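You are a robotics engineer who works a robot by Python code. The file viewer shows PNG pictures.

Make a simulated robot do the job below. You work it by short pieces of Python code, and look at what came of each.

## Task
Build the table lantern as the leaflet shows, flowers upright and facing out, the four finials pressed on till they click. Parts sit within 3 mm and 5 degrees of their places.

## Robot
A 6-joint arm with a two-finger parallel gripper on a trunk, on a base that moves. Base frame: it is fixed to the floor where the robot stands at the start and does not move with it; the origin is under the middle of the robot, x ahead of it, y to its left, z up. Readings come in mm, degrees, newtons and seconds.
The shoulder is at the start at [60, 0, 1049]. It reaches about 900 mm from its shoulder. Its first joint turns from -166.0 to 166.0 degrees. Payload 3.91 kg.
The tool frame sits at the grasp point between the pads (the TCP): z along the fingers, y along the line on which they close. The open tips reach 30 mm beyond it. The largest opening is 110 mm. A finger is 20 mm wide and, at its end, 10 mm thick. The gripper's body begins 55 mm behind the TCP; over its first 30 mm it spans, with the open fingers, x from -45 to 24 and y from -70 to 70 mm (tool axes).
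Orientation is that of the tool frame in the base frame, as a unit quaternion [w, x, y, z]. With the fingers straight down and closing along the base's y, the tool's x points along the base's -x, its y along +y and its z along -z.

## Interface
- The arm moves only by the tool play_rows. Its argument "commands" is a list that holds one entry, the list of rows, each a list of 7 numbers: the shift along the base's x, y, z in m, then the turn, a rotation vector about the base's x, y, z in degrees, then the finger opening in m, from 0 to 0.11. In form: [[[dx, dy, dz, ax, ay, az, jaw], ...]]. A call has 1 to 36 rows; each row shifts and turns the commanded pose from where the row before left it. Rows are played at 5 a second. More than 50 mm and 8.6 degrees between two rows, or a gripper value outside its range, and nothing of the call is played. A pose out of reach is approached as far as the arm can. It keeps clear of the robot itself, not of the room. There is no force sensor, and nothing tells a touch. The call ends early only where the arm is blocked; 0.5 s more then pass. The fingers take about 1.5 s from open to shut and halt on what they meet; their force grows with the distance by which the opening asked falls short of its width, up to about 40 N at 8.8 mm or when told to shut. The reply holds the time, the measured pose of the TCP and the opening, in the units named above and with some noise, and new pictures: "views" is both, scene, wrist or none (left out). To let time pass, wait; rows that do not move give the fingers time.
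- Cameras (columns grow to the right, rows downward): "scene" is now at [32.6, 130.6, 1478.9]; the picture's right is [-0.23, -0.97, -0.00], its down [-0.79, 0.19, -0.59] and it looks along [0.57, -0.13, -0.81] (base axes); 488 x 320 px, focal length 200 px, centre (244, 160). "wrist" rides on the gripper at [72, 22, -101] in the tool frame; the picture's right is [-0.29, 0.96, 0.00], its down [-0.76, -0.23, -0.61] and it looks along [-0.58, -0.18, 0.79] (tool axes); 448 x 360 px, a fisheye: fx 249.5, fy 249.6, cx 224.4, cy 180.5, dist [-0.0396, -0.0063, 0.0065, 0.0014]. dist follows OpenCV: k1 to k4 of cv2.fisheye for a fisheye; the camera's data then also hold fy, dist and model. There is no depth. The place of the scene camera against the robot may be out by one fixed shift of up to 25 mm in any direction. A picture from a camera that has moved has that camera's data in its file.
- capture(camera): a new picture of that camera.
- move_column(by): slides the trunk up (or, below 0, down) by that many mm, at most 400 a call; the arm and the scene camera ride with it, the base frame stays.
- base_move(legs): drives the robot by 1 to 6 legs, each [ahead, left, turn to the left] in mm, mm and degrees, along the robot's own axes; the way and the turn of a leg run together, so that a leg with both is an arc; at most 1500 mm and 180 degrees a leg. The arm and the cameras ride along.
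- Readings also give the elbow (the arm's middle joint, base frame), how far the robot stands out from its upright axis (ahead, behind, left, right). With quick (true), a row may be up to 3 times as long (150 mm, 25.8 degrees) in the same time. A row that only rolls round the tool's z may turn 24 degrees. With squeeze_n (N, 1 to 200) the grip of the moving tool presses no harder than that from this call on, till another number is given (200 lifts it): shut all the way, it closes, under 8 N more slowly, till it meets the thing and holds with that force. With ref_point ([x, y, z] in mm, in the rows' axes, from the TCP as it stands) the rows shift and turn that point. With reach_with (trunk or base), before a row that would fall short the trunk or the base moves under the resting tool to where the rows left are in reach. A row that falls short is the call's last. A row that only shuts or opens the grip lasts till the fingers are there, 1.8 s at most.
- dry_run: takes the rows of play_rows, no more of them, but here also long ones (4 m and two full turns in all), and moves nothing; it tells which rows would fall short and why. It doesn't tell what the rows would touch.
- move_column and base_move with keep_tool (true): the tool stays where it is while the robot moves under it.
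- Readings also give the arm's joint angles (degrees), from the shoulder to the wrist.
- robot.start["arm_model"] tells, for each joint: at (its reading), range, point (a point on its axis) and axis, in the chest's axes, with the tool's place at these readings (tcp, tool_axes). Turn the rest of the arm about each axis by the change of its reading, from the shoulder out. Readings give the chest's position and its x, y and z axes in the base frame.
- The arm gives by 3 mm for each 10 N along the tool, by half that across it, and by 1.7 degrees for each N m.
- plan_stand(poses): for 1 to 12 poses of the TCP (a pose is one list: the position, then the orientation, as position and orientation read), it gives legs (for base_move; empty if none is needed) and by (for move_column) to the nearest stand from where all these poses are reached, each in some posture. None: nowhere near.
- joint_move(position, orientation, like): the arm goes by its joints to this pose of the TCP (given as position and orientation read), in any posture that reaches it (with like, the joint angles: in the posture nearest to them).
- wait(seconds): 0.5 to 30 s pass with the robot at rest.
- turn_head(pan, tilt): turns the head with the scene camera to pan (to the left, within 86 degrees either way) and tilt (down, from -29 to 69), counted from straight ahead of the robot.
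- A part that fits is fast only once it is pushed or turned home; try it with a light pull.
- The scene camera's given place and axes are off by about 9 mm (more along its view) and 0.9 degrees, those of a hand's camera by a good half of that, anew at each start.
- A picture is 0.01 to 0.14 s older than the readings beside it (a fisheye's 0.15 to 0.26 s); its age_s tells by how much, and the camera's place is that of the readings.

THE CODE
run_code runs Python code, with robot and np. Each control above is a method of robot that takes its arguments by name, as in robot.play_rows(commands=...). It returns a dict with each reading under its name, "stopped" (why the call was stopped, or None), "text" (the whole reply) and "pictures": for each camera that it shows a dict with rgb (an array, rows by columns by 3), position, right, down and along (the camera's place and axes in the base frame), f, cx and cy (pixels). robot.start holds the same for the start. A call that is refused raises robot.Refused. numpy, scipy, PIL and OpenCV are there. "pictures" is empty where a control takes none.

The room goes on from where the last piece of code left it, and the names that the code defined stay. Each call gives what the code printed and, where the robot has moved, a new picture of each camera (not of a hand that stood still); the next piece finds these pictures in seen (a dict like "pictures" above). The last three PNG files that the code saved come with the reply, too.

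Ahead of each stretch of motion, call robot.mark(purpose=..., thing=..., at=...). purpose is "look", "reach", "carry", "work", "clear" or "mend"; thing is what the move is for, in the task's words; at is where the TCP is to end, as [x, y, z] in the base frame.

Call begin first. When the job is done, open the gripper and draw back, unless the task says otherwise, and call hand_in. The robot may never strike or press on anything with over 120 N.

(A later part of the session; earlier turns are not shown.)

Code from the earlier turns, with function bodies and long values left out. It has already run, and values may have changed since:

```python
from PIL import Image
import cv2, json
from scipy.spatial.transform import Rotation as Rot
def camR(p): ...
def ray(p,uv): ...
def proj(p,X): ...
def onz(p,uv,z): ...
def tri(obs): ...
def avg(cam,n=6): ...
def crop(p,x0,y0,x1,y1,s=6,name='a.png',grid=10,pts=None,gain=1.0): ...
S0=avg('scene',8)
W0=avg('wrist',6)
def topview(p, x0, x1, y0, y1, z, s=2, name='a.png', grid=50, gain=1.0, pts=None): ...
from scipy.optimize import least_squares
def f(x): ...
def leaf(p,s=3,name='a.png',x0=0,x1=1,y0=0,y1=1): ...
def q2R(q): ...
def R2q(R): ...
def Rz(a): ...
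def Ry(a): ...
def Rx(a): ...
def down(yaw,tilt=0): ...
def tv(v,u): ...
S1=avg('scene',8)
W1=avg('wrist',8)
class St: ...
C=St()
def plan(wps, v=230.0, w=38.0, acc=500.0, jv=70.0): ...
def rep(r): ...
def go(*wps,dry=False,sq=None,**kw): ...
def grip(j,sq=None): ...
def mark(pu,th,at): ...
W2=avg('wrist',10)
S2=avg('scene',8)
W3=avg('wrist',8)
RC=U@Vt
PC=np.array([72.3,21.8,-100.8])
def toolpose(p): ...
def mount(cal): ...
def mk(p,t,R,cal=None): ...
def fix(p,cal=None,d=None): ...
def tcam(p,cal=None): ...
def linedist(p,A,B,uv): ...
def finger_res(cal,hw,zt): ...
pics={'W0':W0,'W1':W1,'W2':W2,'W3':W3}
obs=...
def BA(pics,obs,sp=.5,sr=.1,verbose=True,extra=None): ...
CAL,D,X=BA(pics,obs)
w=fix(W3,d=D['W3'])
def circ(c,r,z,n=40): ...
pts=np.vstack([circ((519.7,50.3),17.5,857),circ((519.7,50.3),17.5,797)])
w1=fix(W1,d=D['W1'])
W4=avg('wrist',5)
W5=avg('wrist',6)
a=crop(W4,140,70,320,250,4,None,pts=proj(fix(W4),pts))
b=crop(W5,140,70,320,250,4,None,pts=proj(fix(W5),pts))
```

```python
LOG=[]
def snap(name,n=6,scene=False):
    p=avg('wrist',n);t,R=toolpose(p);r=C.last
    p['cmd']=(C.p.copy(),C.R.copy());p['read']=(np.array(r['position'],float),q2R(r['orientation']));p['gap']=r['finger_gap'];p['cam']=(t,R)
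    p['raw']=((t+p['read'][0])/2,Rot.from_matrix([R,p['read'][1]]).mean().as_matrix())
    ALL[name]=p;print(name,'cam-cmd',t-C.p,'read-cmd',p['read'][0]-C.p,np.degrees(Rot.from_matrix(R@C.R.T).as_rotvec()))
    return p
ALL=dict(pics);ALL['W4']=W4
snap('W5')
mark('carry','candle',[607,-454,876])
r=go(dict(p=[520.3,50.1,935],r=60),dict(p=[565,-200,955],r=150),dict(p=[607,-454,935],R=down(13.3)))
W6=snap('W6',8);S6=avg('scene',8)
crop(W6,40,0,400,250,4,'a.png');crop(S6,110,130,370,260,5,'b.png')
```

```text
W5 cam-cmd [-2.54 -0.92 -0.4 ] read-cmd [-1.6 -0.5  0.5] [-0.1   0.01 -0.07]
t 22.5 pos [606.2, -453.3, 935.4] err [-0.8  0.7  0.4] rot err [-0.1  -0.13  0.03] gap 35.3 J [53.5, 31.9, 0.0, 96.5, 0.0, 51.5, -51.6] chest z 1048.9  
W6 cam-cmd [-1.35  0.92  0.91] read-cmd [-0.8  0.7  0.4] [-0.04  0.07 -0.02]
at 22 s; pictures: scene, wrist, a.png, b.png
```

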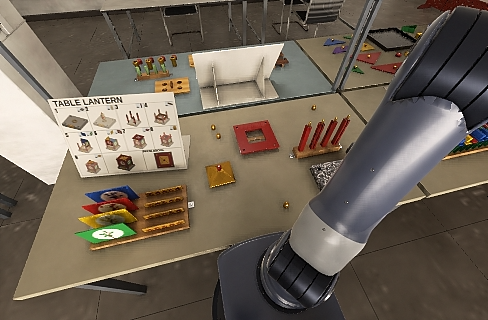

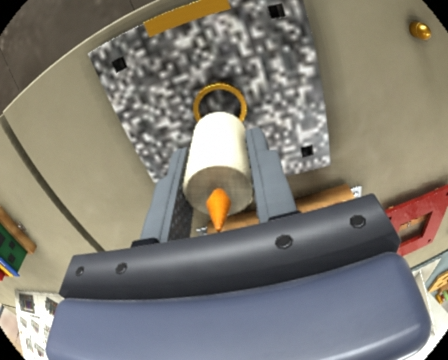

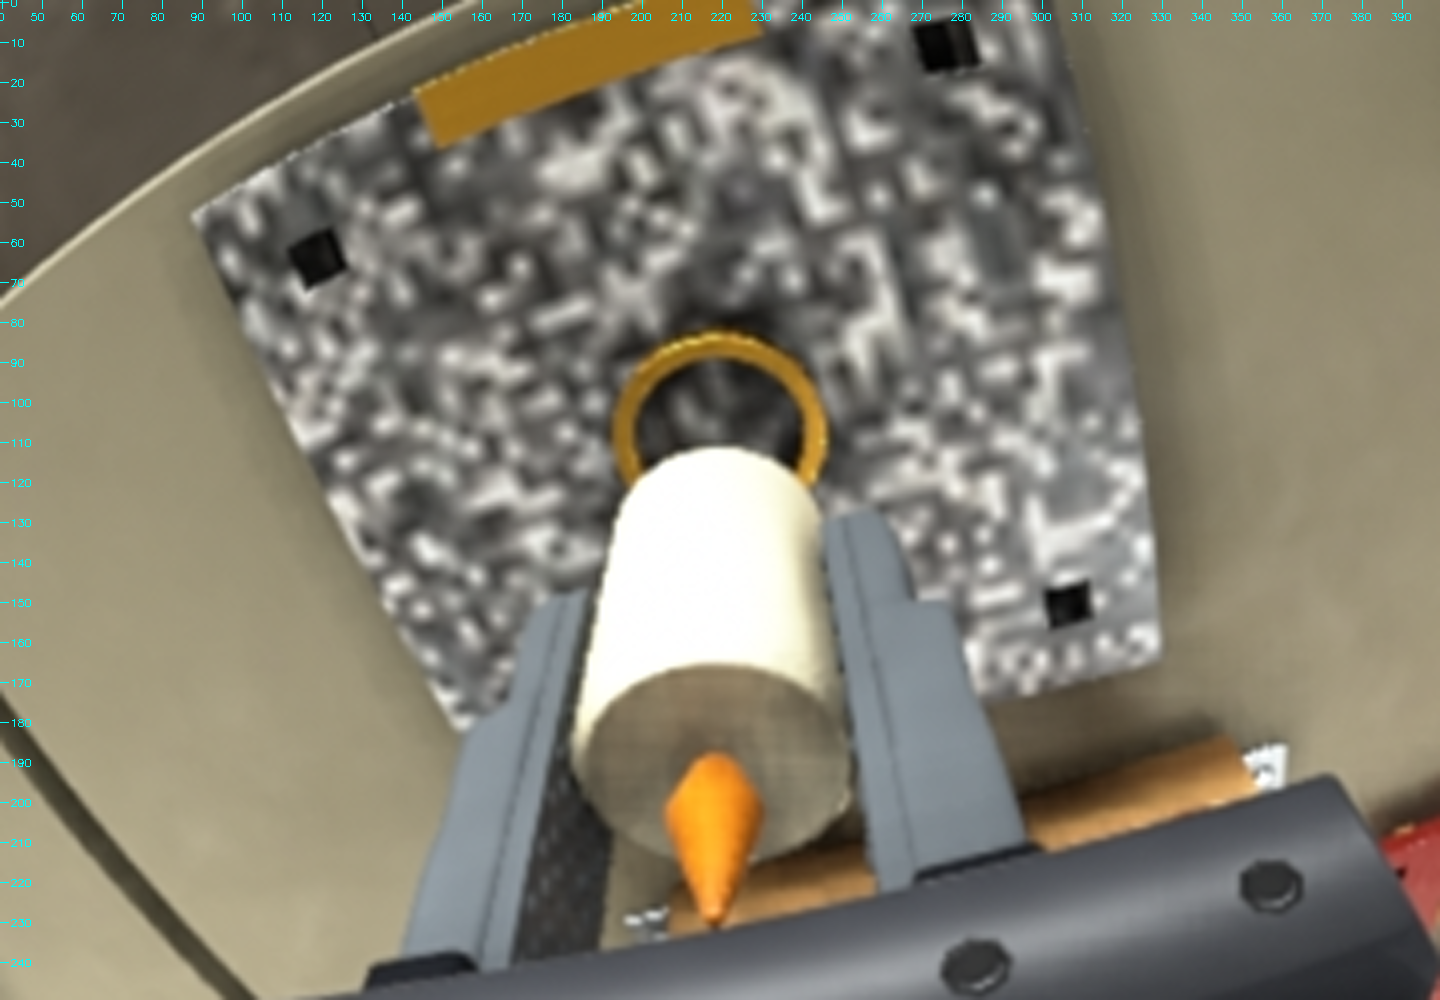

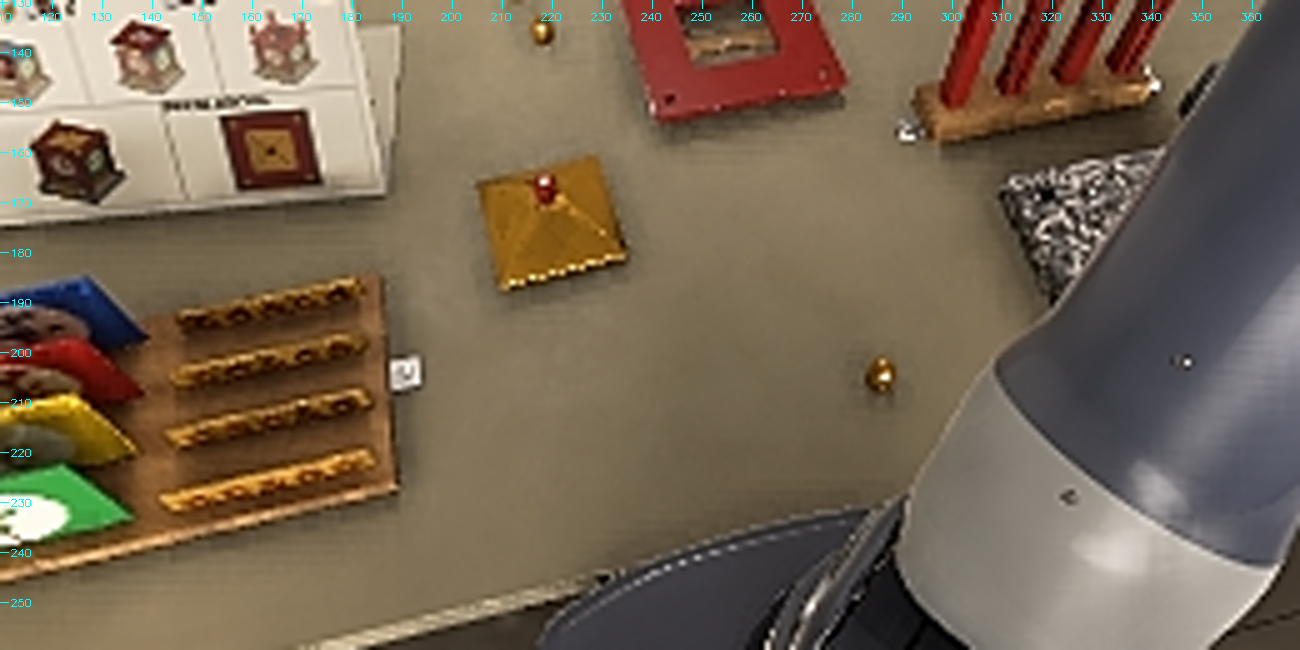

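```python
from scipy import ndimage as ndi
BC=np.array([607.,-454.]);BY=13.3;ZB=822.
def b2w(a,b,z=None):
    a,b=np.broadcast_arrays(np.array(a,float),np.array(b,float));c,s=np.cos(np.radians(BY)),np.sin(np.radians(BY))
    return np.stack([BC[0]+c*a-s*b,BC[1]+s*a+c*b,np.zeros_like(a)+(ZB if z is None else z)],-1)
def w2b(P):
    P=np.array(P,float);d=P[...,:2]-BC;c,s=np.cos(np.radians(BY)),np.sin(np.radians(BY))
    return np.stack([c*d[...,0]+s*d[...,1],-s*d[...,0]+c*d[...,1]],-1)
def ortho(p,z=None,h=105,s=2,c=(0,0),gray=True):
    g=np.arange(h,-h-1e-6,-1/s);A,B=np.meshgrid(g+c[0],g+c[1],indexing='ij')
    uv=proj(p,b2w(A,B,z)).astype(np.float32)
    im=p['rgb'].astype(np.float32).mean(2) if gray else p['rgb']
    return cv2.remap(im,uv[...,0],uv[...,1],cv2.INTER_CUBIC)
def match(pa,pb,step=14,hw=9,sr=5,thr=.88):
    s=2;A=ortho(pa);B=ortho(pb);out=[]
    f=lambda I:ndi.gaussian_filter(I,2.)-ndi.gaussian_filter(I,10)
    A,B=f(A),f(B);H=hw*s;Sr=sr*s
    for a in np.arange(-84,85,step):
        for b in np.arange(-84,85,step):
            if np.hypot(a,b)<36: continue
            i,j=int((105-a)*s),int((105-b)*s)
            T=A[i-H:i+H+1,j-H:j+H+1];I=B[i-H-Sr:i+H+Sr+1,j-H-Sr:j+H+Sr+1]
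            if T.std()<6: continue
            m=cv2.matchTemplate(I,T,cv2.TM_CCOEFF_NORMED);y,x=np.unravel_index(m.argmax(),m.shape)
            if m.max()<thr or not(0<y<2*Sr and 0<x<2*Sr) or I[y:y+2*H,x:x+2*H].std()<5: continue
            dy=y-Sr+.5*(m[y-1,x]-m[y+1,x])/(m[y-1,x]-2*m[y,x]+m[y+1,x]);dx=x-Sr+.5*(m[y,x-1]-m[y,x+1])/(m[y,x-1]-2*m[y,x]+m[y,x+1])
            out.append(np.r_[proj(pa,b2w(a,b)),proj(pb,b2w(a-dy/s,b-dx/s))])
    return np.array(out).reshape(-1,4)
MM={('W1','W6'):match(fix(W1),fix(W6))};print(len(MM['W1','W6']))
obs['flame']['W4']=(217.7,231);obs['fin1']['W6']=(420.5,30.3)
obs['bracket']={'W3':(273.7,91.5),'W4':(305.6,137.7)};obs['bracket2']={'W3':(268.2,69),'W4':(301.2,107)}
obs['baseNR']={'W0':(175.3,231),'W1':(176,65.3),'W6':(87.5,53.3)}
del obs['flame']['W4']
DD={}
def BA2(names,obs,MM,sp=.55,sr=.1,verbose=True):
    global CAL,ZB
    pn=list(names);on=[o for o in obs if sum(k in pn for k in obs[o])>1]
    X0=np.array([tri([(fix(ALL[k],d=DD.get(k)),uv) for k,uv in obs[o].items() if k in pn])[0] for o in on])
    idx={k:[(i,obs[o][k]) for i,o in enumerate(on) if k in obs[o]] for k in pn};n=len(pn)
    def f(x):
        cal=x[:6];d=x[9:9+6*n].reshape(-1,6);X=x[9+6*n:].reshape(-1,3)
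        r=[finger_res(cal,x[6],x[7])/.5,cal[:3]/3.5,cal[3:]/.4,[(x[6]-9.5)/1,(x[7]-30)/.5],(d[:,:3]/sp).ravel(),(d[:,3:]/sr).ravel()]
        F={k:fix(ALL[k],cal,d[j]) for j,k in enumerate(pn)}
        for k in pn:
            if idx[k]: r.append(((proj(F[k],X[[i for i,_ in idx[k]]])-np.array([u for _,u in idx[k]]))/.6).ravel())
        for (a,b),m in MM.items():
            if a in F and b in F and len(m)>1: r.append(((onz(F[a],m[:,:2],x[8])-onz(F[b],m[:,2:],x[8]))[:,:2]/.45).ravel())
        return np.concatenate(r)
    s=least_squares(f,np.r_[CAL,9.4,30,ZB,np.concatenate([DD.get(k,np.zeros(6)) for k in pn]),X0.ravel()],loss='soft_l1',f_scale=1.5)
    cov=np.linalg.inv(s.jac.T@s.jac);x=s.x;CAL=x[:6];ZB=x[8]
    DD.update(zip(pn,x[9:9+6*n].reshape(-1,6)));X=dict(zip(on,x[9+6*n:].reshape(-1,3)))
    print('cal',x[:9],'+-',np.sqrt(np.diag(cov))[:9],'rms',np.sqrt(np.mean(s.fun**2)))
    if verbose:
        for k in pn: print(k,DD[k],'true-cmd',(F_(k)['t']-ALL[k]['cmd'][0]) if 'cmd' in ALL[k] else '')
    return X
def F_(k): return fix(ALL[k],d=DD.get(k))
X=BA2(ALL,obs,MM);print(X)
def bview(k,z=None,h=105,s=3,c=(0,0),name=None,pts=None,step=20,gain=1):
    p=F_(k) if isinstance(k,str) else k
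    im=np.ascontiguousarray(ortho(p,z,h,s,c,False))
    if gain!=1: im=(255*(im/255.)**(1/gain)).astype(np.uint8)
    for v in range(-400,400,step):
        i=int(round((h+c[0]-v)*s));j=int(round((h+c[1]-v)*s))
        if 0<=i<len(im): cv2.line(im,(0,i),(8,i),(0,255,255),1);cv2.putText(im,str(v),(10,i+4),0,.35,(0,255,255),1)
        if 0<=j<len(im): cv2.line(im,(j,0),(j,8),(0,255,255),1);cv2.putText(im,str(v),(j-10,20),0,.35,(0,255,255),1)
    if pts is not None:
        for a,b in pts: cv2.circle(im,(int(round((h+c[1]-b)*s)),int(round((h+c[0]-a)*s))),1,(0,255,0),-1)
    if name: Image.fromarray(im).save(name)
    return im
def save(ims,name='a.png',cols=None):
    cols=cols or len(ims);H=max(i.shape[0] for i in ims);W=max(i.shape[1] for i in ims)
    ims=[np.pad(i,((0,H-i.shape[0]+2),(0,W-i.shape[1]+2),(0,0))) for i in ims];ims+= [ims[0]*0]*(-len(ims)%cols)
    Image.fromarray(np.vstack([np.hstack(ims[i:i+cols]) for i in range(0,len(ims),cols)])).save(name)
save([bview('W1'),bview('W6')])
for k,uvs in(('W1',[(197,73),(289,52.3),(302.5,133.7),(223,151.7)]),('W6',[(118.8,63.8),(276,10.5),(306.5,150.5)])):
    print(k,onz(F_(k),uvs,ZB))
```

```text
99
cal [  1.91   2.71  -0.65  -0.54  -0.14   0.38   9.41  30.02 827.72] +- [0.33 0.34 0.68 0.12 0.15 0.11 0.15 0.5  1.56] rms 0.33120634130119475
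W0 [-0.13  0.19  0.03  0.01  0.02  0.07] true-cmd 
W1 [ 0.    0.24  0.16  0.07 -0.02 -0.01] true-cmd 
W2 [ 0. -0. -0. -0.  0.  0.] true-cmd 
W3 [-0.16 -0.29  0.17 -0.05  0.01 -0.04] true-cmd 
W4 [-0.06  0.07 -0.    0.    0.    0.  ] true-cmd 
W5 [ 0. -0.  0. -0.  0.  0.] true-cmd [-2.07 -0.71  0.05]
W6 [ 0.38 -0.22 -0.4  -0.03 -0.01 -0.05] true-cmd [-0.7   0.59  0.26]
{'flame': array([519.2 ,  50.3 , 885.32]), 'capNL': array([573.41,  56.18, 808.24]), 'capNR': array([605.05, -36.83, 807.98]), 'capFR': array([701.99,  -6.92, 808.63]), 'fin1': array([ 512.23, -226.09,  806.94]), 'bracket': array([519.21, 110.13, 805.27]), 'bracket2': array([496.18, 104.21, 806.13]), 'baseNR': array([ 535.59, -568.19,  827.66])}
W1 [[ 551.49 -537.95  827.72]
 [ 520.47 -402.7   827.72]
 [ 657.48 -370.1   827.72]
 [ 689.31 -505.28  827.72]]
W6 [[ 553.25 -538.8   827.72]
 [ 520.72 -402.65  827.72]
 [ 656.65 -370.14  827.72]]
at 22 s; pictures: a.png
```

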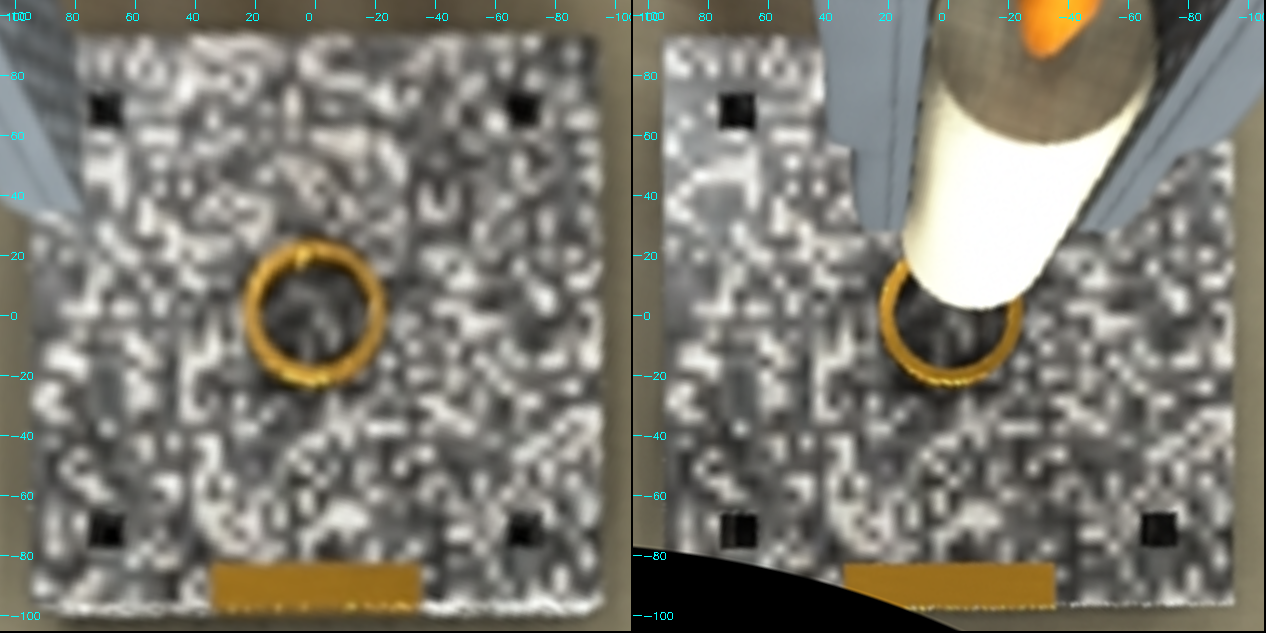

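```python
BC=np.array([604.95,-454.5]);BY=13.44
r=go(dict(p=[604.8,-455.3,892],v=120))
snap('W7',8)
MM['W6','W7']=match(F_('W6'),F_('W7'));MM['W1','W7']=match(F_('W1'),F_('W7'));print([len(m) for m in MM.values()])
X=BA2(ALL,obs,MM)
w=F_('W7');print(w['t'],w2b(w['t']))
cc=w['t']+w['R']@[-0.9,0,52]
pts=np.vstack([circ(cc,18,cc[2]+1.5),circ(cc,18,cc[2]+60),circ(BC,23.5,ZB+7),circ(BC,19.2,ZB+7)])
crop(w,160,80,280,240,7,'a.png',pts=proj(w,pts))
```

```text
t 23.4 pos [602.7, -455.6, 892.3] err [-2.1 -0.3  0.3] rot err [ 0.   -0.   -0.09] gap 35.3 J [53.8, 37.0, 0.0, 98.2, 0.0, 44.7, -51.9] chest z 1048.9  
W7 cam-cmd [-0.7   1.6   0.82] read-cmd [-2.1 -0.3  0.3] [-0.03 -0.02 -0.05]
[99, 108, 91]
cal [  1.63   2.9   -0.89  -0.5    0.     0.45   9.4   30.02 824.29] +- [0.29 0.3  0.67 0.1  0.13 0.1  0.15 0.5  1.69] rms 0.6157002572913284
W0 [-0.12  0.19 -0.01  0.01  0.02  0.05] true-cmd 
W1 [-0.03 -0.1   0.06  0.05 -0.01 -0.02] true-cmd 
W2 [ 0. -0. -0.  0.  0.  0.] true-cmd 
W3 [-0.15 -0.29  0.08 -0.04  0.02 -0.03] true-cmd 
W4 [-0.08  0.1  -0.    0.    0.    0.  ] true-cmd 
W5 [-0. -0.  0. -0.  0.  0.] true-cmd [-2.07 -0.71  0.05]
W6 [ 0.48 -0.45 -2.1  -0.04 -0.03 -0.05] true-cmd [-0.6   0.37 -1.45]
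W7 [-0.03  0.59  1.04  0.    0.02  0.01] true-cmd [-1.43  1.24  1.6 ]
[ 603.37 -454.06  893.6 ] [-1.44  0.79]
at 23 s; pictures: scene, wrist, a.png
```

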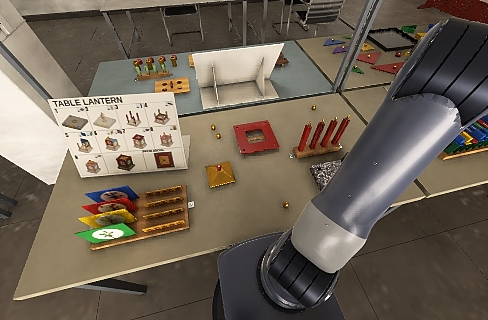

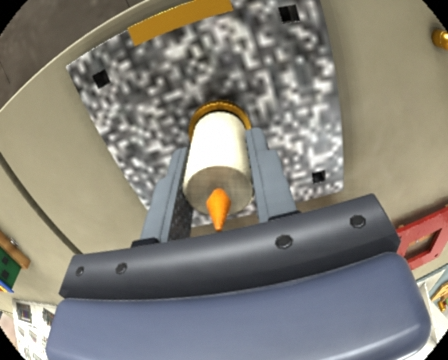

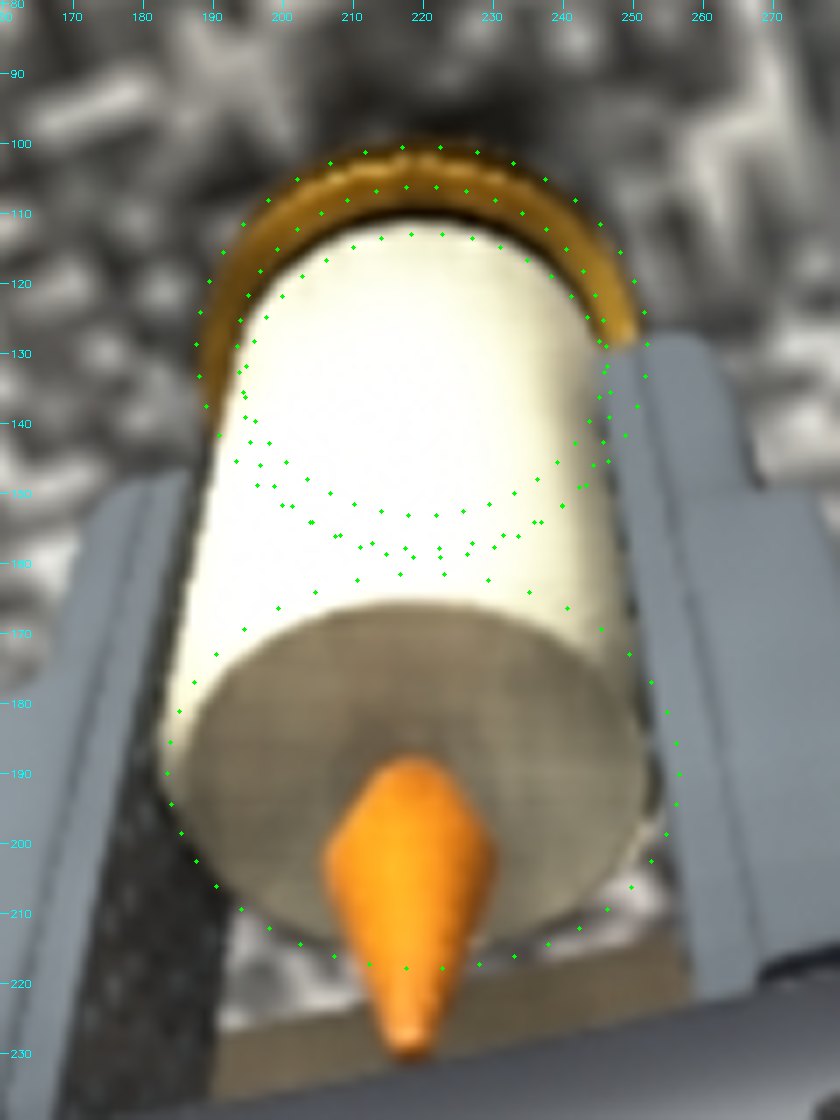

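```python
print(ALL['W7']['age_s'],seen['wrist']['age_s'])
C.last=robot.wait(seconds=0.5);rep(C.last)
snap('W8',8);print(ALL['W8']['age_s'])
m=match(fix(ALL['W7']),fix(ALL['W8']));d=m[:,2:]-m[:,:2];print(len(m),d.mean(0),d.std(0))
MM['W6','W8']=match(F_('W6'),F_('W8'));MM['W1','W8']=match(F_('W1'),F_('W8'))
X=BA2([k for k in ALL if k!='W7'],obs,MM)
```

```text
0.175 0.175
t 23.9 pos [602.9, -455.5, 892.7] err [-1.9 -0.2  0.7] rot err [-0.1  -0.13  0.14] gap 35.3 J [53.8, 36.9, 0.0, 98.2, 0.0, 44.8, -51.9] chest z 1048.9  
W8 cam-cmd [-0.61  1.71  1.22] read-cmd [-1.9 -0.2  0.7] [-0.04 -0.01 -0.03]
0.185
143 [0.31 0.96] [0.91 0.71]
cal [  1.86   2.82  -0.65  -0.5   -0.12   0.41   9.41  30.01 827.96] +- [0.29 0.3  0.66 0.1  0.12 0.1  0.15 0.5  1.11] rms 0.39104579279343227
W0 [-0.12  0.2   0.04  0.    0.01  0.07] true-cmd 
W1 [ 0.12  0.17  0.15  0.06 -0.02  0.01] true-cmd 
W2 [-0.  0.  0.  0.  0.  0.] true-cmd 
W3 [-0.16 -0.29  0.16 -0.05  0.01 -0.03] true-cmd 
W4 [-0.05  0.06 -0.    0.    0.    0.  ] true-cmd 
W5 [-0.  0. -0.  0.  0.  0.] true-cmd [-2.07 -0.71  0.05]
W6 [ 0.5  -0.51 -0.36 -0.02  0.   -0.01] true-cmd [-0.57  0.3   0.29]
W8 [-0.23  0.3  -0.01 -0.02 -0.01 -0.07] true-cmd [-1.49  1.05  0.95]
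at 24 s; pictures: scene, wrist
```

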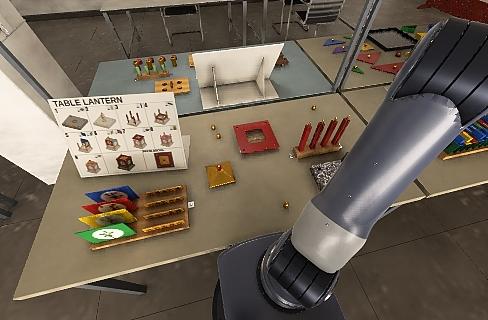

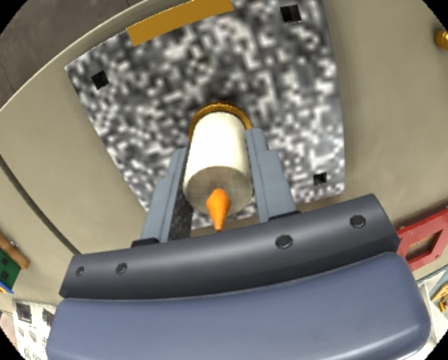

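```python
del ALL['W7'];MM={k:v for k,v in MM.items() if 'W7' not in k}
_snap=snap
def snap(name,n=6,wait=True):
    if wait: C.last=robot.wait(seconds=0.5)
    return _snap(name,n)
w=F_('W8')
for k,uvs in(('W8',[(99.3,79.2),(290.6,13.2),(320.3,178.3)]),('W6',[(118.8,63.8),(276,10.5),(306.5,150.5)])): print(k,w2b(onz(F_(k),uvs,ZB)).tolist())
cc=w['t']+w['R']@[0,0,52]
pts=np.vstack([circ(BC,23.5,ZB+8),circ(BC,19,ZB+8)])
save([crop(w,180,90,260,170,8,None,pts=proj(w,np.vstack([pts,circ(cc,18,cc[2]+1.5)])),gain=1.4),crop(W6,180,70,260,150,8,None,pts=proj(F_('W6'),pts),gain=1.4)])
save([bview('W8',h=12,s=14,c=c,step=2,pts=[(c[0]+i,c[1]+j) for i in(-6,6) for j in(-6,6)],gain=1.5) for c in((-70,70),(-70,-70),(70,70))],'b.png')
```

```text
W8 [[-69.99130722113058, -70.26340421021129], [-69.86259891715427, 69.89666514173605], [70.317111766124, 70.48792790640692]]
W6 [[-69.87656976356195, -70.25898177800565], [-69.87749835131734, 69.61890005537128], [69.69518917026775, 69.63117779110057]]
at 24 s; pictures: a.png, b.png
```

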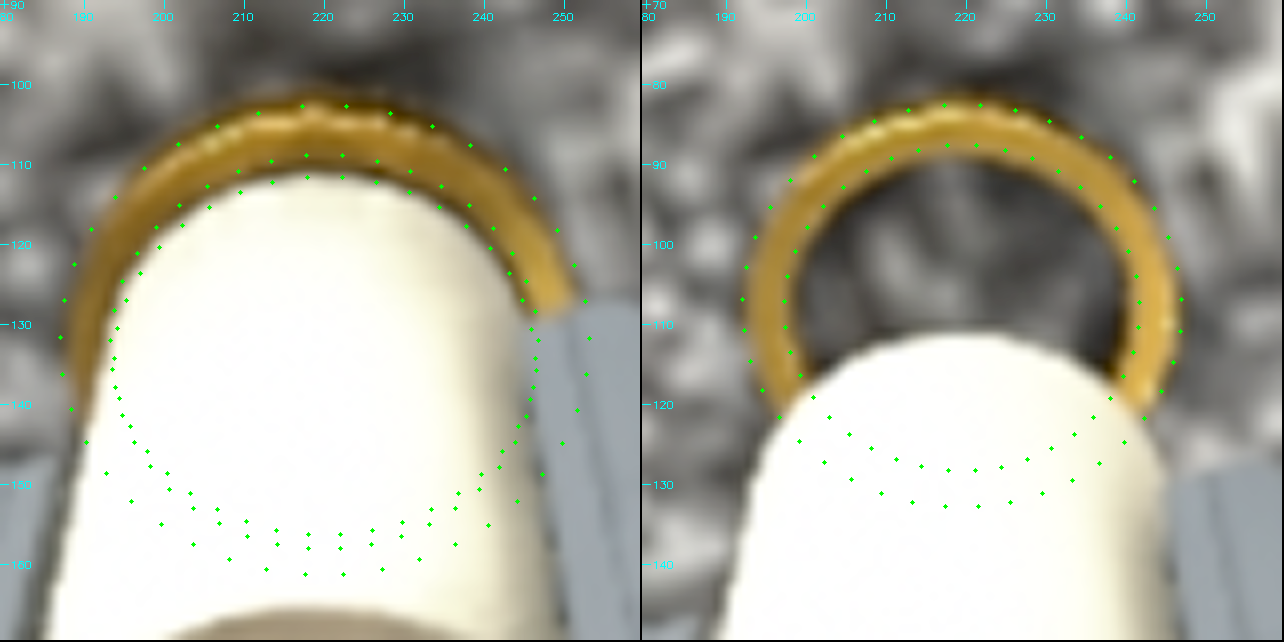

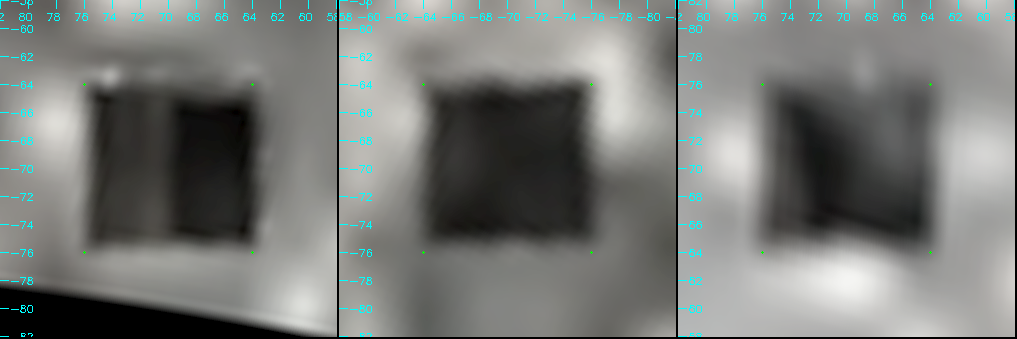

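```python
r=go(dict(p=[606.45,-455.5,889.5],r=2,v=30),dict(p=[606.45,-455.5,878.5],v=25))
snap('W9',8)
def locate(k,refs=('W6','W8'),sp=1.,sr=.15,verbose=True,**kw):
    DD.pop(k,None)
    for it in range(2):
        ms=[(r_,match(F_(r_),F_(k),**kw)) for r_ in refs];ms=[(r_,m) for r_,m in ms if len(m)]
        if not ms: print('no matches');return F_(k)
        Pw=np.vstack([np.atleast_2d(onz(F_(r_),m[:,:2],ZB)) for r_,m in ms]);uv=np.vstack([m[:,2:] for r_,m in ms])
        s=least_squares(lambda d:np.r_[((proj(fix(ALL[k],d=d),Pw)-uv)/.7).ravel(),d[:3]/sp,d[3:]/sr],np.zeros(6),loss='soft_l1');DD[k]=s.x
    for r_,m in ms: MM[r_,k]=m
    w=F_(k)
    if verbose: print(k,'n',len(uv),'rms',round(float(np.sqrt(np.mean(s.fun**2))*.7),2),'true',w['t'],'true-cmd',w['t']-ALL[k]['cmd'][0],'rot',np.degrees(Rot.from_matrix(w['R']@ALL[k]['cmd'][1].T).as_rotvec()),'in base',w2b(w['t']))
    return w
w=locate('W9')
save([crop(ALL[k],170,90,270,240,6,None,gain=1.2) for k in('W8','W9')])
```

```text
t 24.7 pos [605.9, -454.1, 881.5] err [-0.55  1.4   3.  ] rot err [-0.1  -0.13  0.14] gap 35.3 J [53.7, 38.7, 0.0, 98.1, -0.2, 43.1, -51.7] chest z 1049.1  
W9 cam-cmd [-0.72  1.72  2.39] read-cmd [-0.55  1.4   3.  ] [-0.17  0.02 -0.08]
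W9 n 220 rms 0.49 true [ 605.08 -454.66  881.23] true-cmd [-1.37  0.84  2.73] rot [-0.17 -0.03  0.03] in base [ 0.09 -0.19]
at 25 s; pictures: scene, wrist, a.png
```

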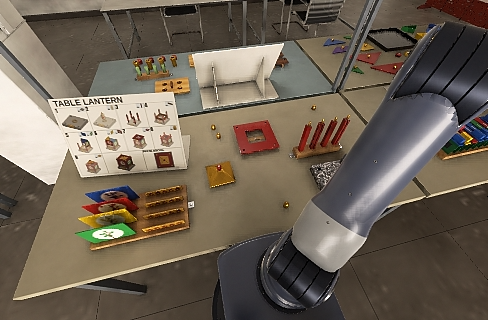

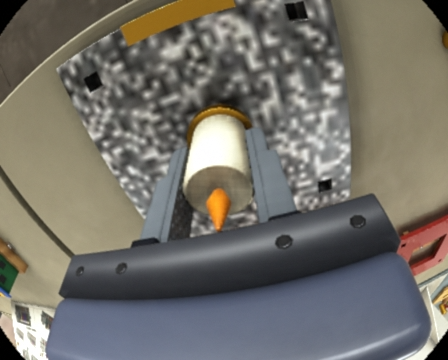

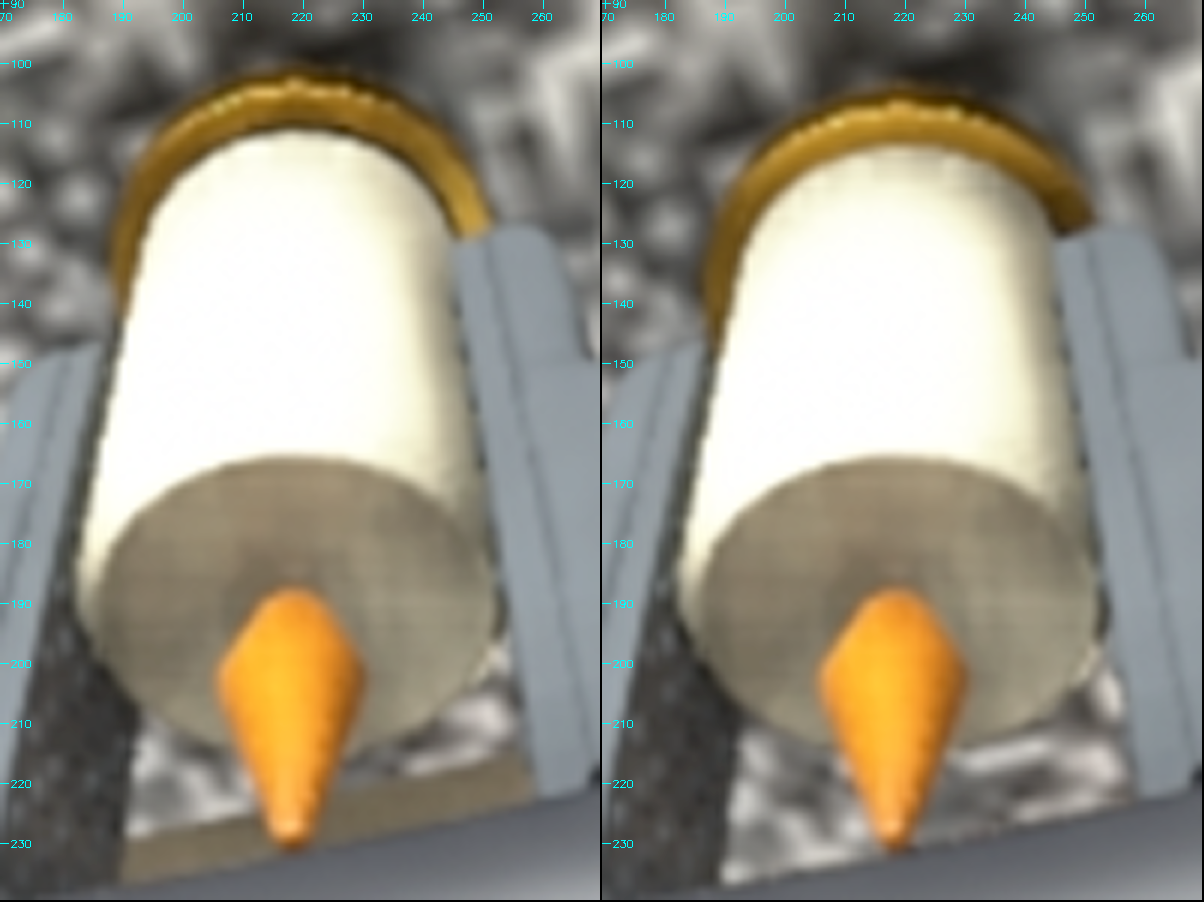

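```python
ZT=798.;ZB=828.
crop(S2,280,105,380,215,9,'a.png',grid=5,gain=1.2);crop(S0,280,60,380,150,10,'b.png',grid=5,gain=1.2)
save([crop(W1,220,155,350,230,6,None,gain=1.2),crop(W3,0,220,70,340,6,None,gain=1.2)],'c.png')
print({k:S2[k] for k in('position','right','down','along')},{k:S1[k] for k in('position','along')})
```

```text
{'position': array([ 222.5,  -75.9, 1478.7]), 'right': array([ 0.03, -1.  ,  0.  ]), 'down': array([-0.81, -0.03, -0.58]), 'along': array([ 0.58,  0.02, -0.81])} {'position': array([ 222.3,  -78.3, 1478.9]), 'along': array([ 0.58,  0.02, -0.81])}
at 25 s; pictures: a.png, b.png, c.png
```

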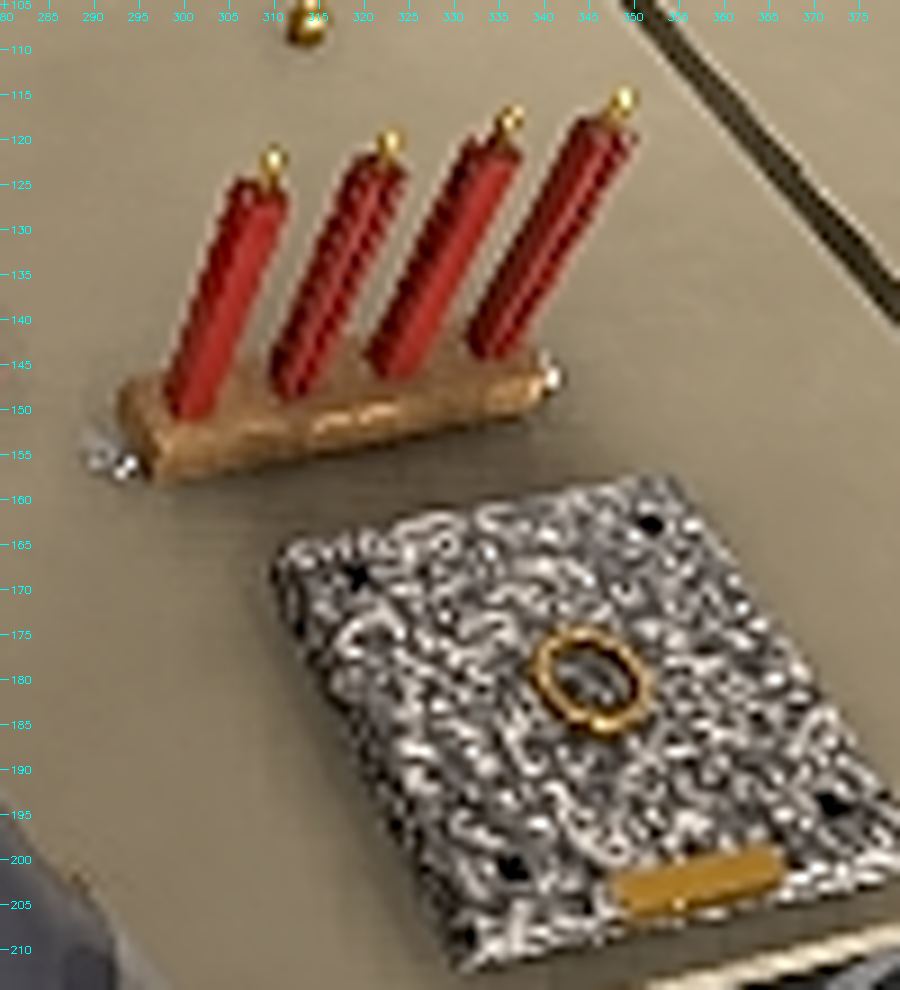

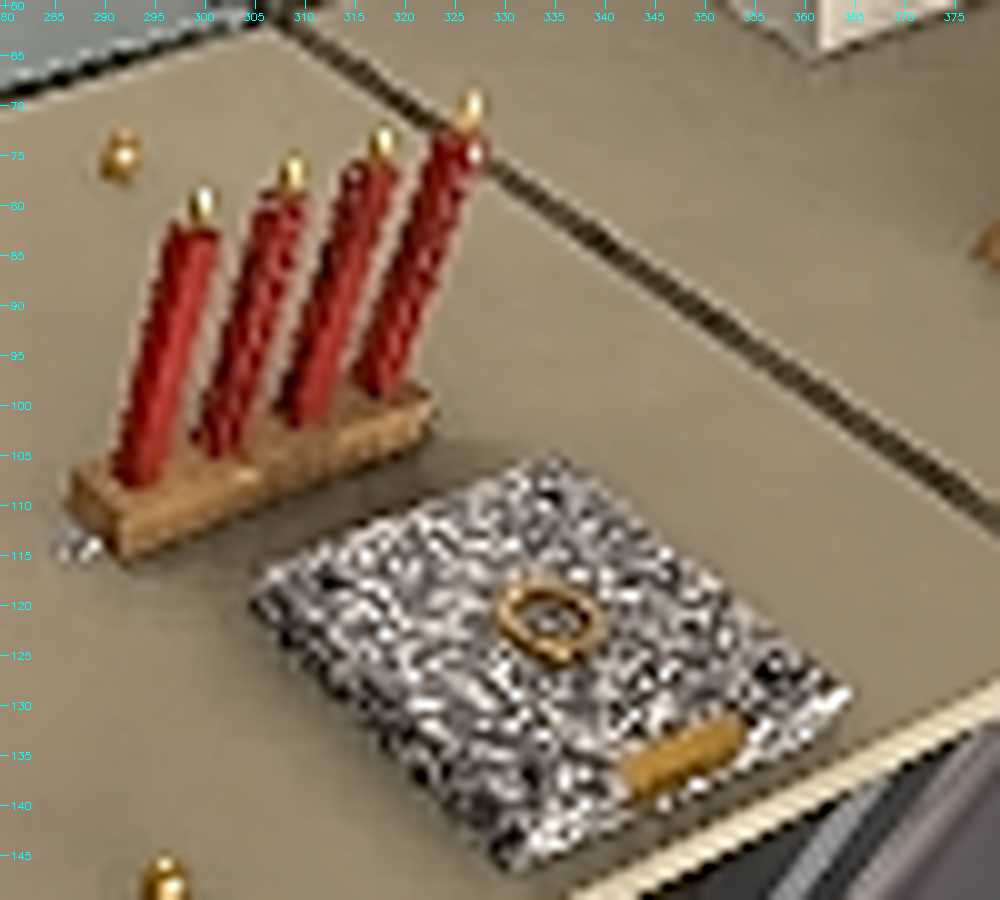

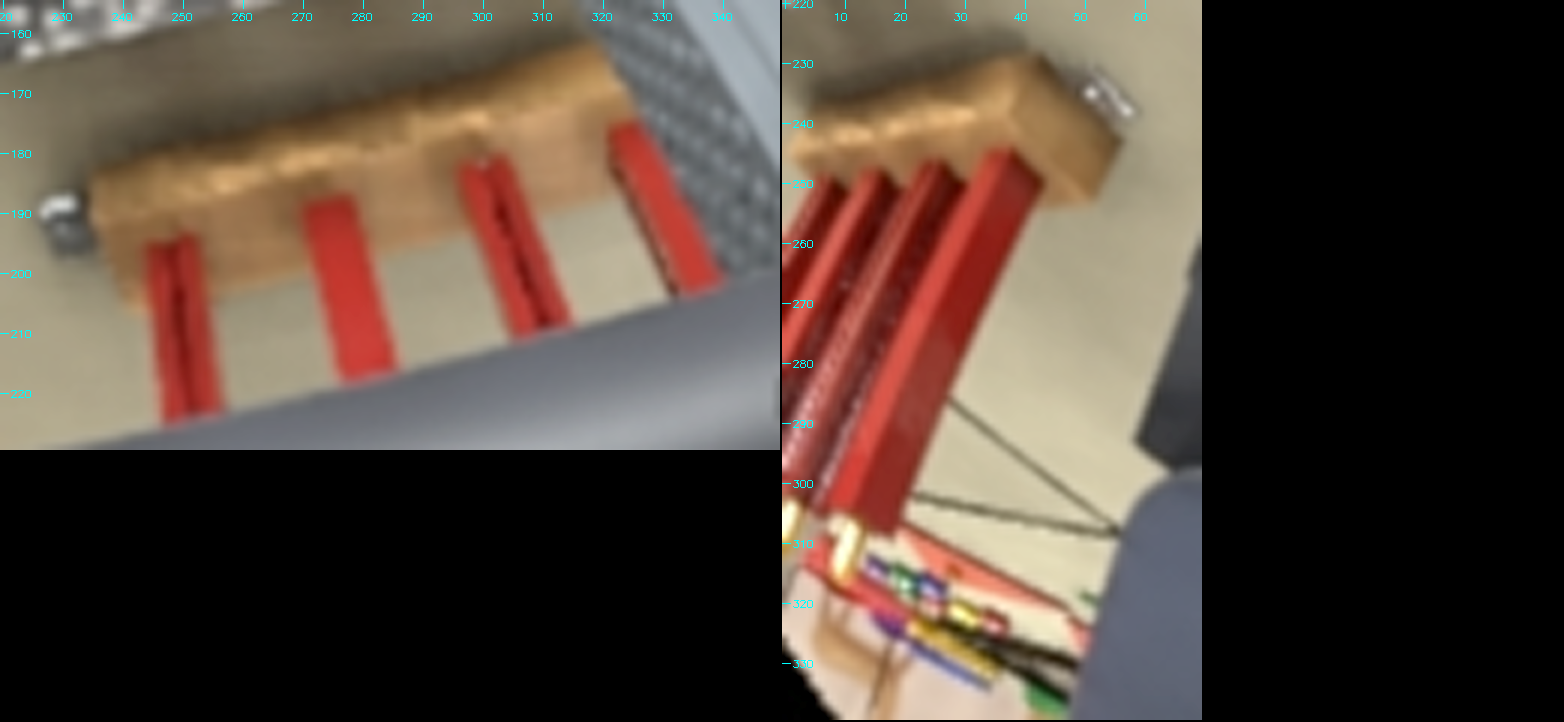

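```python
def sfix(p,d):
    q=dict(p);M=Rot.from_rotvec(np.radians(d[3:])).as_matrix()@camR(p);q.update(position=p['position']+d[:3],right=M[:,0],down=M[:,1],along=M[:,2]);return q
def spnp(p,P,uv):
    s=least_squares(lambda d:np.r_[((proj(sfix(p,d),P)-uv)/.35).ravel(),d[:3]/15,d[3:]/.7],np.zeros(6));print(s.x,np.abs(s.fun[:-6]).max()*.35);return s.x
Pk=np.array([b2w(70,70),b2w(70,-70),b2w(-70,-70),b2w(-70,70),X['capNL'],X['capNR'],X['capFR'],X['fin1'],X['flame']-[0,0,1]])
SD=spnp(S2,Pk[:8],np.array([(319.3,168.6),(351.8,162.7),(372,194),(336.7,200.8),(210.3,187.3),(235,181.3),(229.3,160.7),(285.7,204.5)]))
SD0=spnp(S0,Pk[[0,1,2,3,4,5,6,7]],np.array([(312.3,117.7),(333,109),(356.8,126),(332,138.7),(229.3,149.5),(249.3,141),(238,127),(296,148.3)]))
s2=sfix(S2,SD);s0=sfix(S0,SD0)
for a,b in(((310.2,121),(300.2,78.2)),((323.3,118.8),(309.3,75)),((336.7,116.5),(318.2,72)),((349.5,114.5),(327.3,68.5))):
    P,e=tri([(s2,a),(s0,b)]);print(P,w2b(P),e)
print(tri([(s2,(310.2,121)),(F_('W3'),(9.5,316.5))]))
print('rack top',tri([(F_('W1'),(321,176)),(F_('W3'),(33,244.5))]))
for z in(822,828): print(z,w2b(onz(F_('W1'),[(248.5,194.5),(274.5,187.5),(300,181),(323.5,175.5)],z)))
for n_,a,b in(('fin2',(218,135.7),(220.4,110)),('fin3',(213,126.8),(212.7,104.2)),('fin4',(313.5,107),(291.7,75.2)),('roofNL',(241,153.5),(246.5,119.5)),('roofNR',(279,145.7),(275.3,108.3)),('roofFR',(267.3,119.7),(258,90.3)),('roofFL',(232.7,125.7),(230.5,100))):
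    P,e=tri([(s2,a),(s0,b)]);print(n_,P,w2b(P),e)
```

```text
[-9.2  -7.13  8.23  0.15 -0.24 -0.39] 0.39773831502597545
[-4.8   3.38  8.81 -0.39 -0.1  -0.81] 1.7454097285214516
[ 758.31 -309.29  985.16] [182.91 105.58] [array([0.3, 0.1]), array([-0.2, -0.1])]
[ 769.86 -358.32  986.6 ] [182.75  55.22] [array([0.2, 0.1]), array([-0.2, -0. ])]
[ 787.71 -412.39  983.21] [187.54  -1.52] [array([0.2, 0. ]), array([-0.2,  0.1])]
[ 787.11 -454.29  994.62] [177.22 -42.14] [array([ 0.2, -0.1]), array([-0.1,  0.1])]
(array([ 759.31, -308.93,  984.4 ]), [array([0.1, 0.1]), array([0.2, 0.2])])
rack top (array([ 748.49, -318.81,  826.58]), [array([-0. , -0.2]), array([0. , 0.2])])
822 [[180.39 -48.44]
 [177.37   4.24]
 [175.73  56.1 ]
 [175.77 105.46]]
828 [[175.21 -47.86]
 [172.24   3.96]
 [170.62  54.98]
 [170.66 103.55]]
fin2 [836.7   51.83 813.99] [343.08 438.6 ] [array([0.2, 0.1]), array([-0.2, -0.1])]
fin3 [898.29  82.56 808.85] [410.13 454.18] [array([0.2, 0.1]), array([-0.2, -0.1])]
fin4 [1044.15 -419.69  817.67] [435.26 -68.23] [array([0.3, 0.2]), array([-0.3, -0.1])]
roofNL [729.87 -57.52 821.43] [213.77 357.07] [array([0.3, 0.2]), array([-0.3, -0.1])]
roofNR [ 779.23 -222.25  818.2 ] [223.49 185.38] [array([0.4, 0.3]), array([-0.3, -0.2])]
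roofFR [ 937.54 -176.96  824.05] [387.99 192.63] [array([0.2, 0.1]), array([-0.2, -0. ])]
roofFL [894.37 -12.77 821.68] [384.16 362.36] [array([0.3, 0.2]), array([-0.3, -0.1])]
at 25 s; pictures: none, as the robot has not moved
```

```python
OFF=np.array([-1.3,0.8,0.8])   # true minus commanded, near the lantern
def B(a,b,z): return b2w(a,b,z)-OFF
def Rb(psi,tilt=0): return down(BY+psi,tilt)
mark('clear','candle',B(0,0,960))
grip(50)
mark('reach','post',B(182,105,955))
r=go(dict(p=B(0,0,975),r=45),dict(p=B(90,52,1050),r=70),dict(p=B(182,105,1030),R=Rb(0),j=44))
snap('P1a',8)
crop(ALL['P1a'],0,0,330,260,4,'a.png',gain=1.2)
```

```text
t 25.9 pos [605.5, -454.7, 878.6] err [-0.95  0.8   0.1 ] rot err [-0.11 -0.01  0.14] gap 50.0 J [53.6, 38.9, 0.0, 98.3, -0.2, 42.7, -51.6] chest z 1048.8  
t 29.0 pos [759.1, -309.4, 1031.4] err [0.24 1.47 2.2 ] rot err [0.1  0.13 0.34] gap 44.7 J [28.5, 33.9, 0.0, 74.0, 0.0, 72.2, -27.1] chest z 1048.9  
P1a cam-cmd [-0.89  1.78  0.05] read-cmd [-0.06  1.57  1.7 ] [-0.08  0.2   0.33]
at 29 s; pictures: scene, wrist, a.png
```

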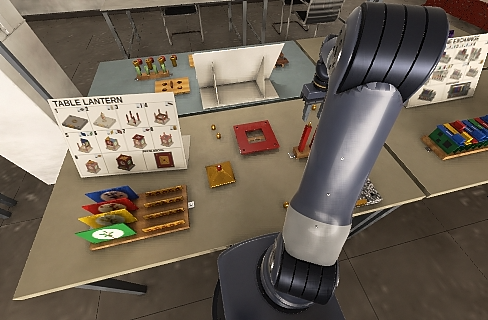

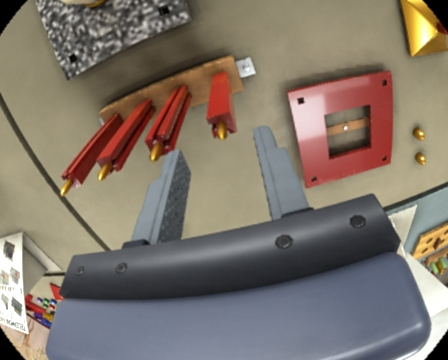

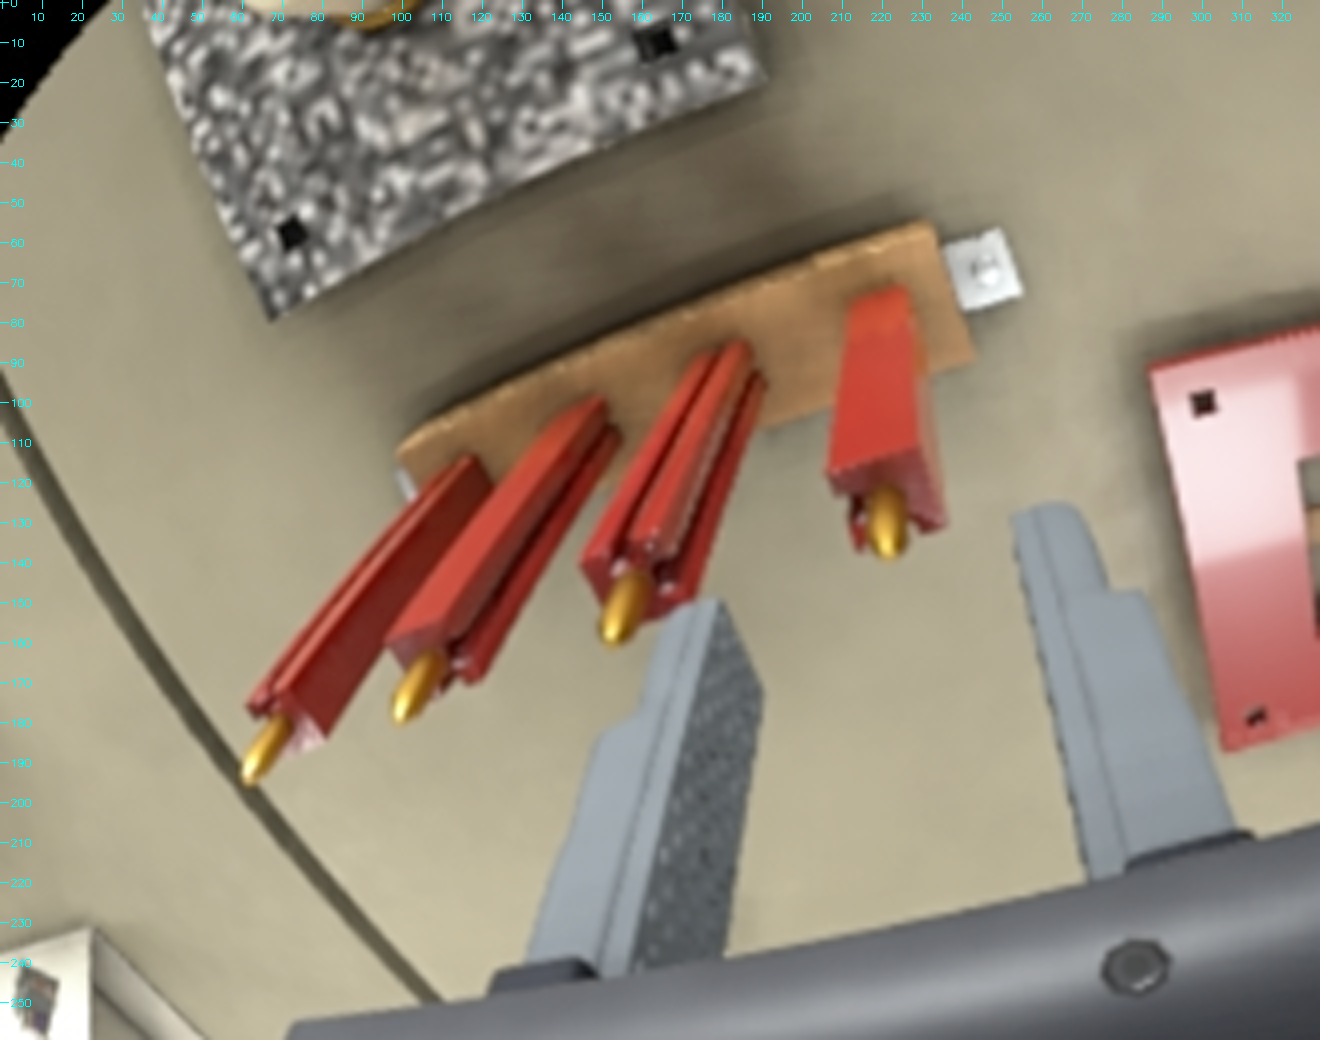

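```python
w=locate('P1a',refs=('W6','W8','W1'))
crop(w,190,60,260,150,11,'a.png',grid=5,gain=1.2);crop(w,50,75,200,205,8,'b.png',grid=5,gain=1.2)
print('tip1',tri([(w,(222,138)),(s2,(310.2,121)),(F_('W3'),(9.5,316.5))]))
for a,b in(((153.5,159.5),(323.3,118.8)),((99.5,179),(336.7,116.5)),((61.3,194.5),(349.5,114.5))):
    P,e=tri([(w,a),(s2,b)]);print(P,w2b(P),e)
print('foot',tri([(w,(212,74.5)),(F_('W1'),(321,176)),(F_('W3'),(33,244.5))]))
print('top FL',tri([(w,(228.5,111.5)),(F_('W3'),(13,304))]))
```

```text
P1a n 91 rms 0.09 true [ 757.69 -309.57 1030.09] true-cmd [-1.17  1.31  0.89] rot [-0.01  0.2   0.26] in base [182.25 105.46]
tip1 (array([ 757.76, -308.12,  984.74]), [array([0.2, 1.6]), array([-0.1,  0.3]), array([-0.2,  0.1])])
[ 766.86 -356.23  989.45] [180.32  57.95] [array([0.5, 0.2]), array([0.1, 0. ])]
[ 781.08 -407.53  988.54] [182.22   4.75] [array([-0.4,  0.4]), array([-0.1,  0.1])]
[ 797.14 -460.39  985.54] [185.56 -50.4 ] [array([0. , 0.1]), array([-0.,  0.])]
foot (array([ 748.36, -319.23,  826.62]), [array([0.5, 0.2]), array([-0.2, -0.2]), array([-0.1,  0.1])])
top FL (array([ 748.73, -302.  ,  960.15]), [array([1.2, 1.5]), array([-0.6, -0.6])])
at 29 s; pictures: a.png, b.png
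```

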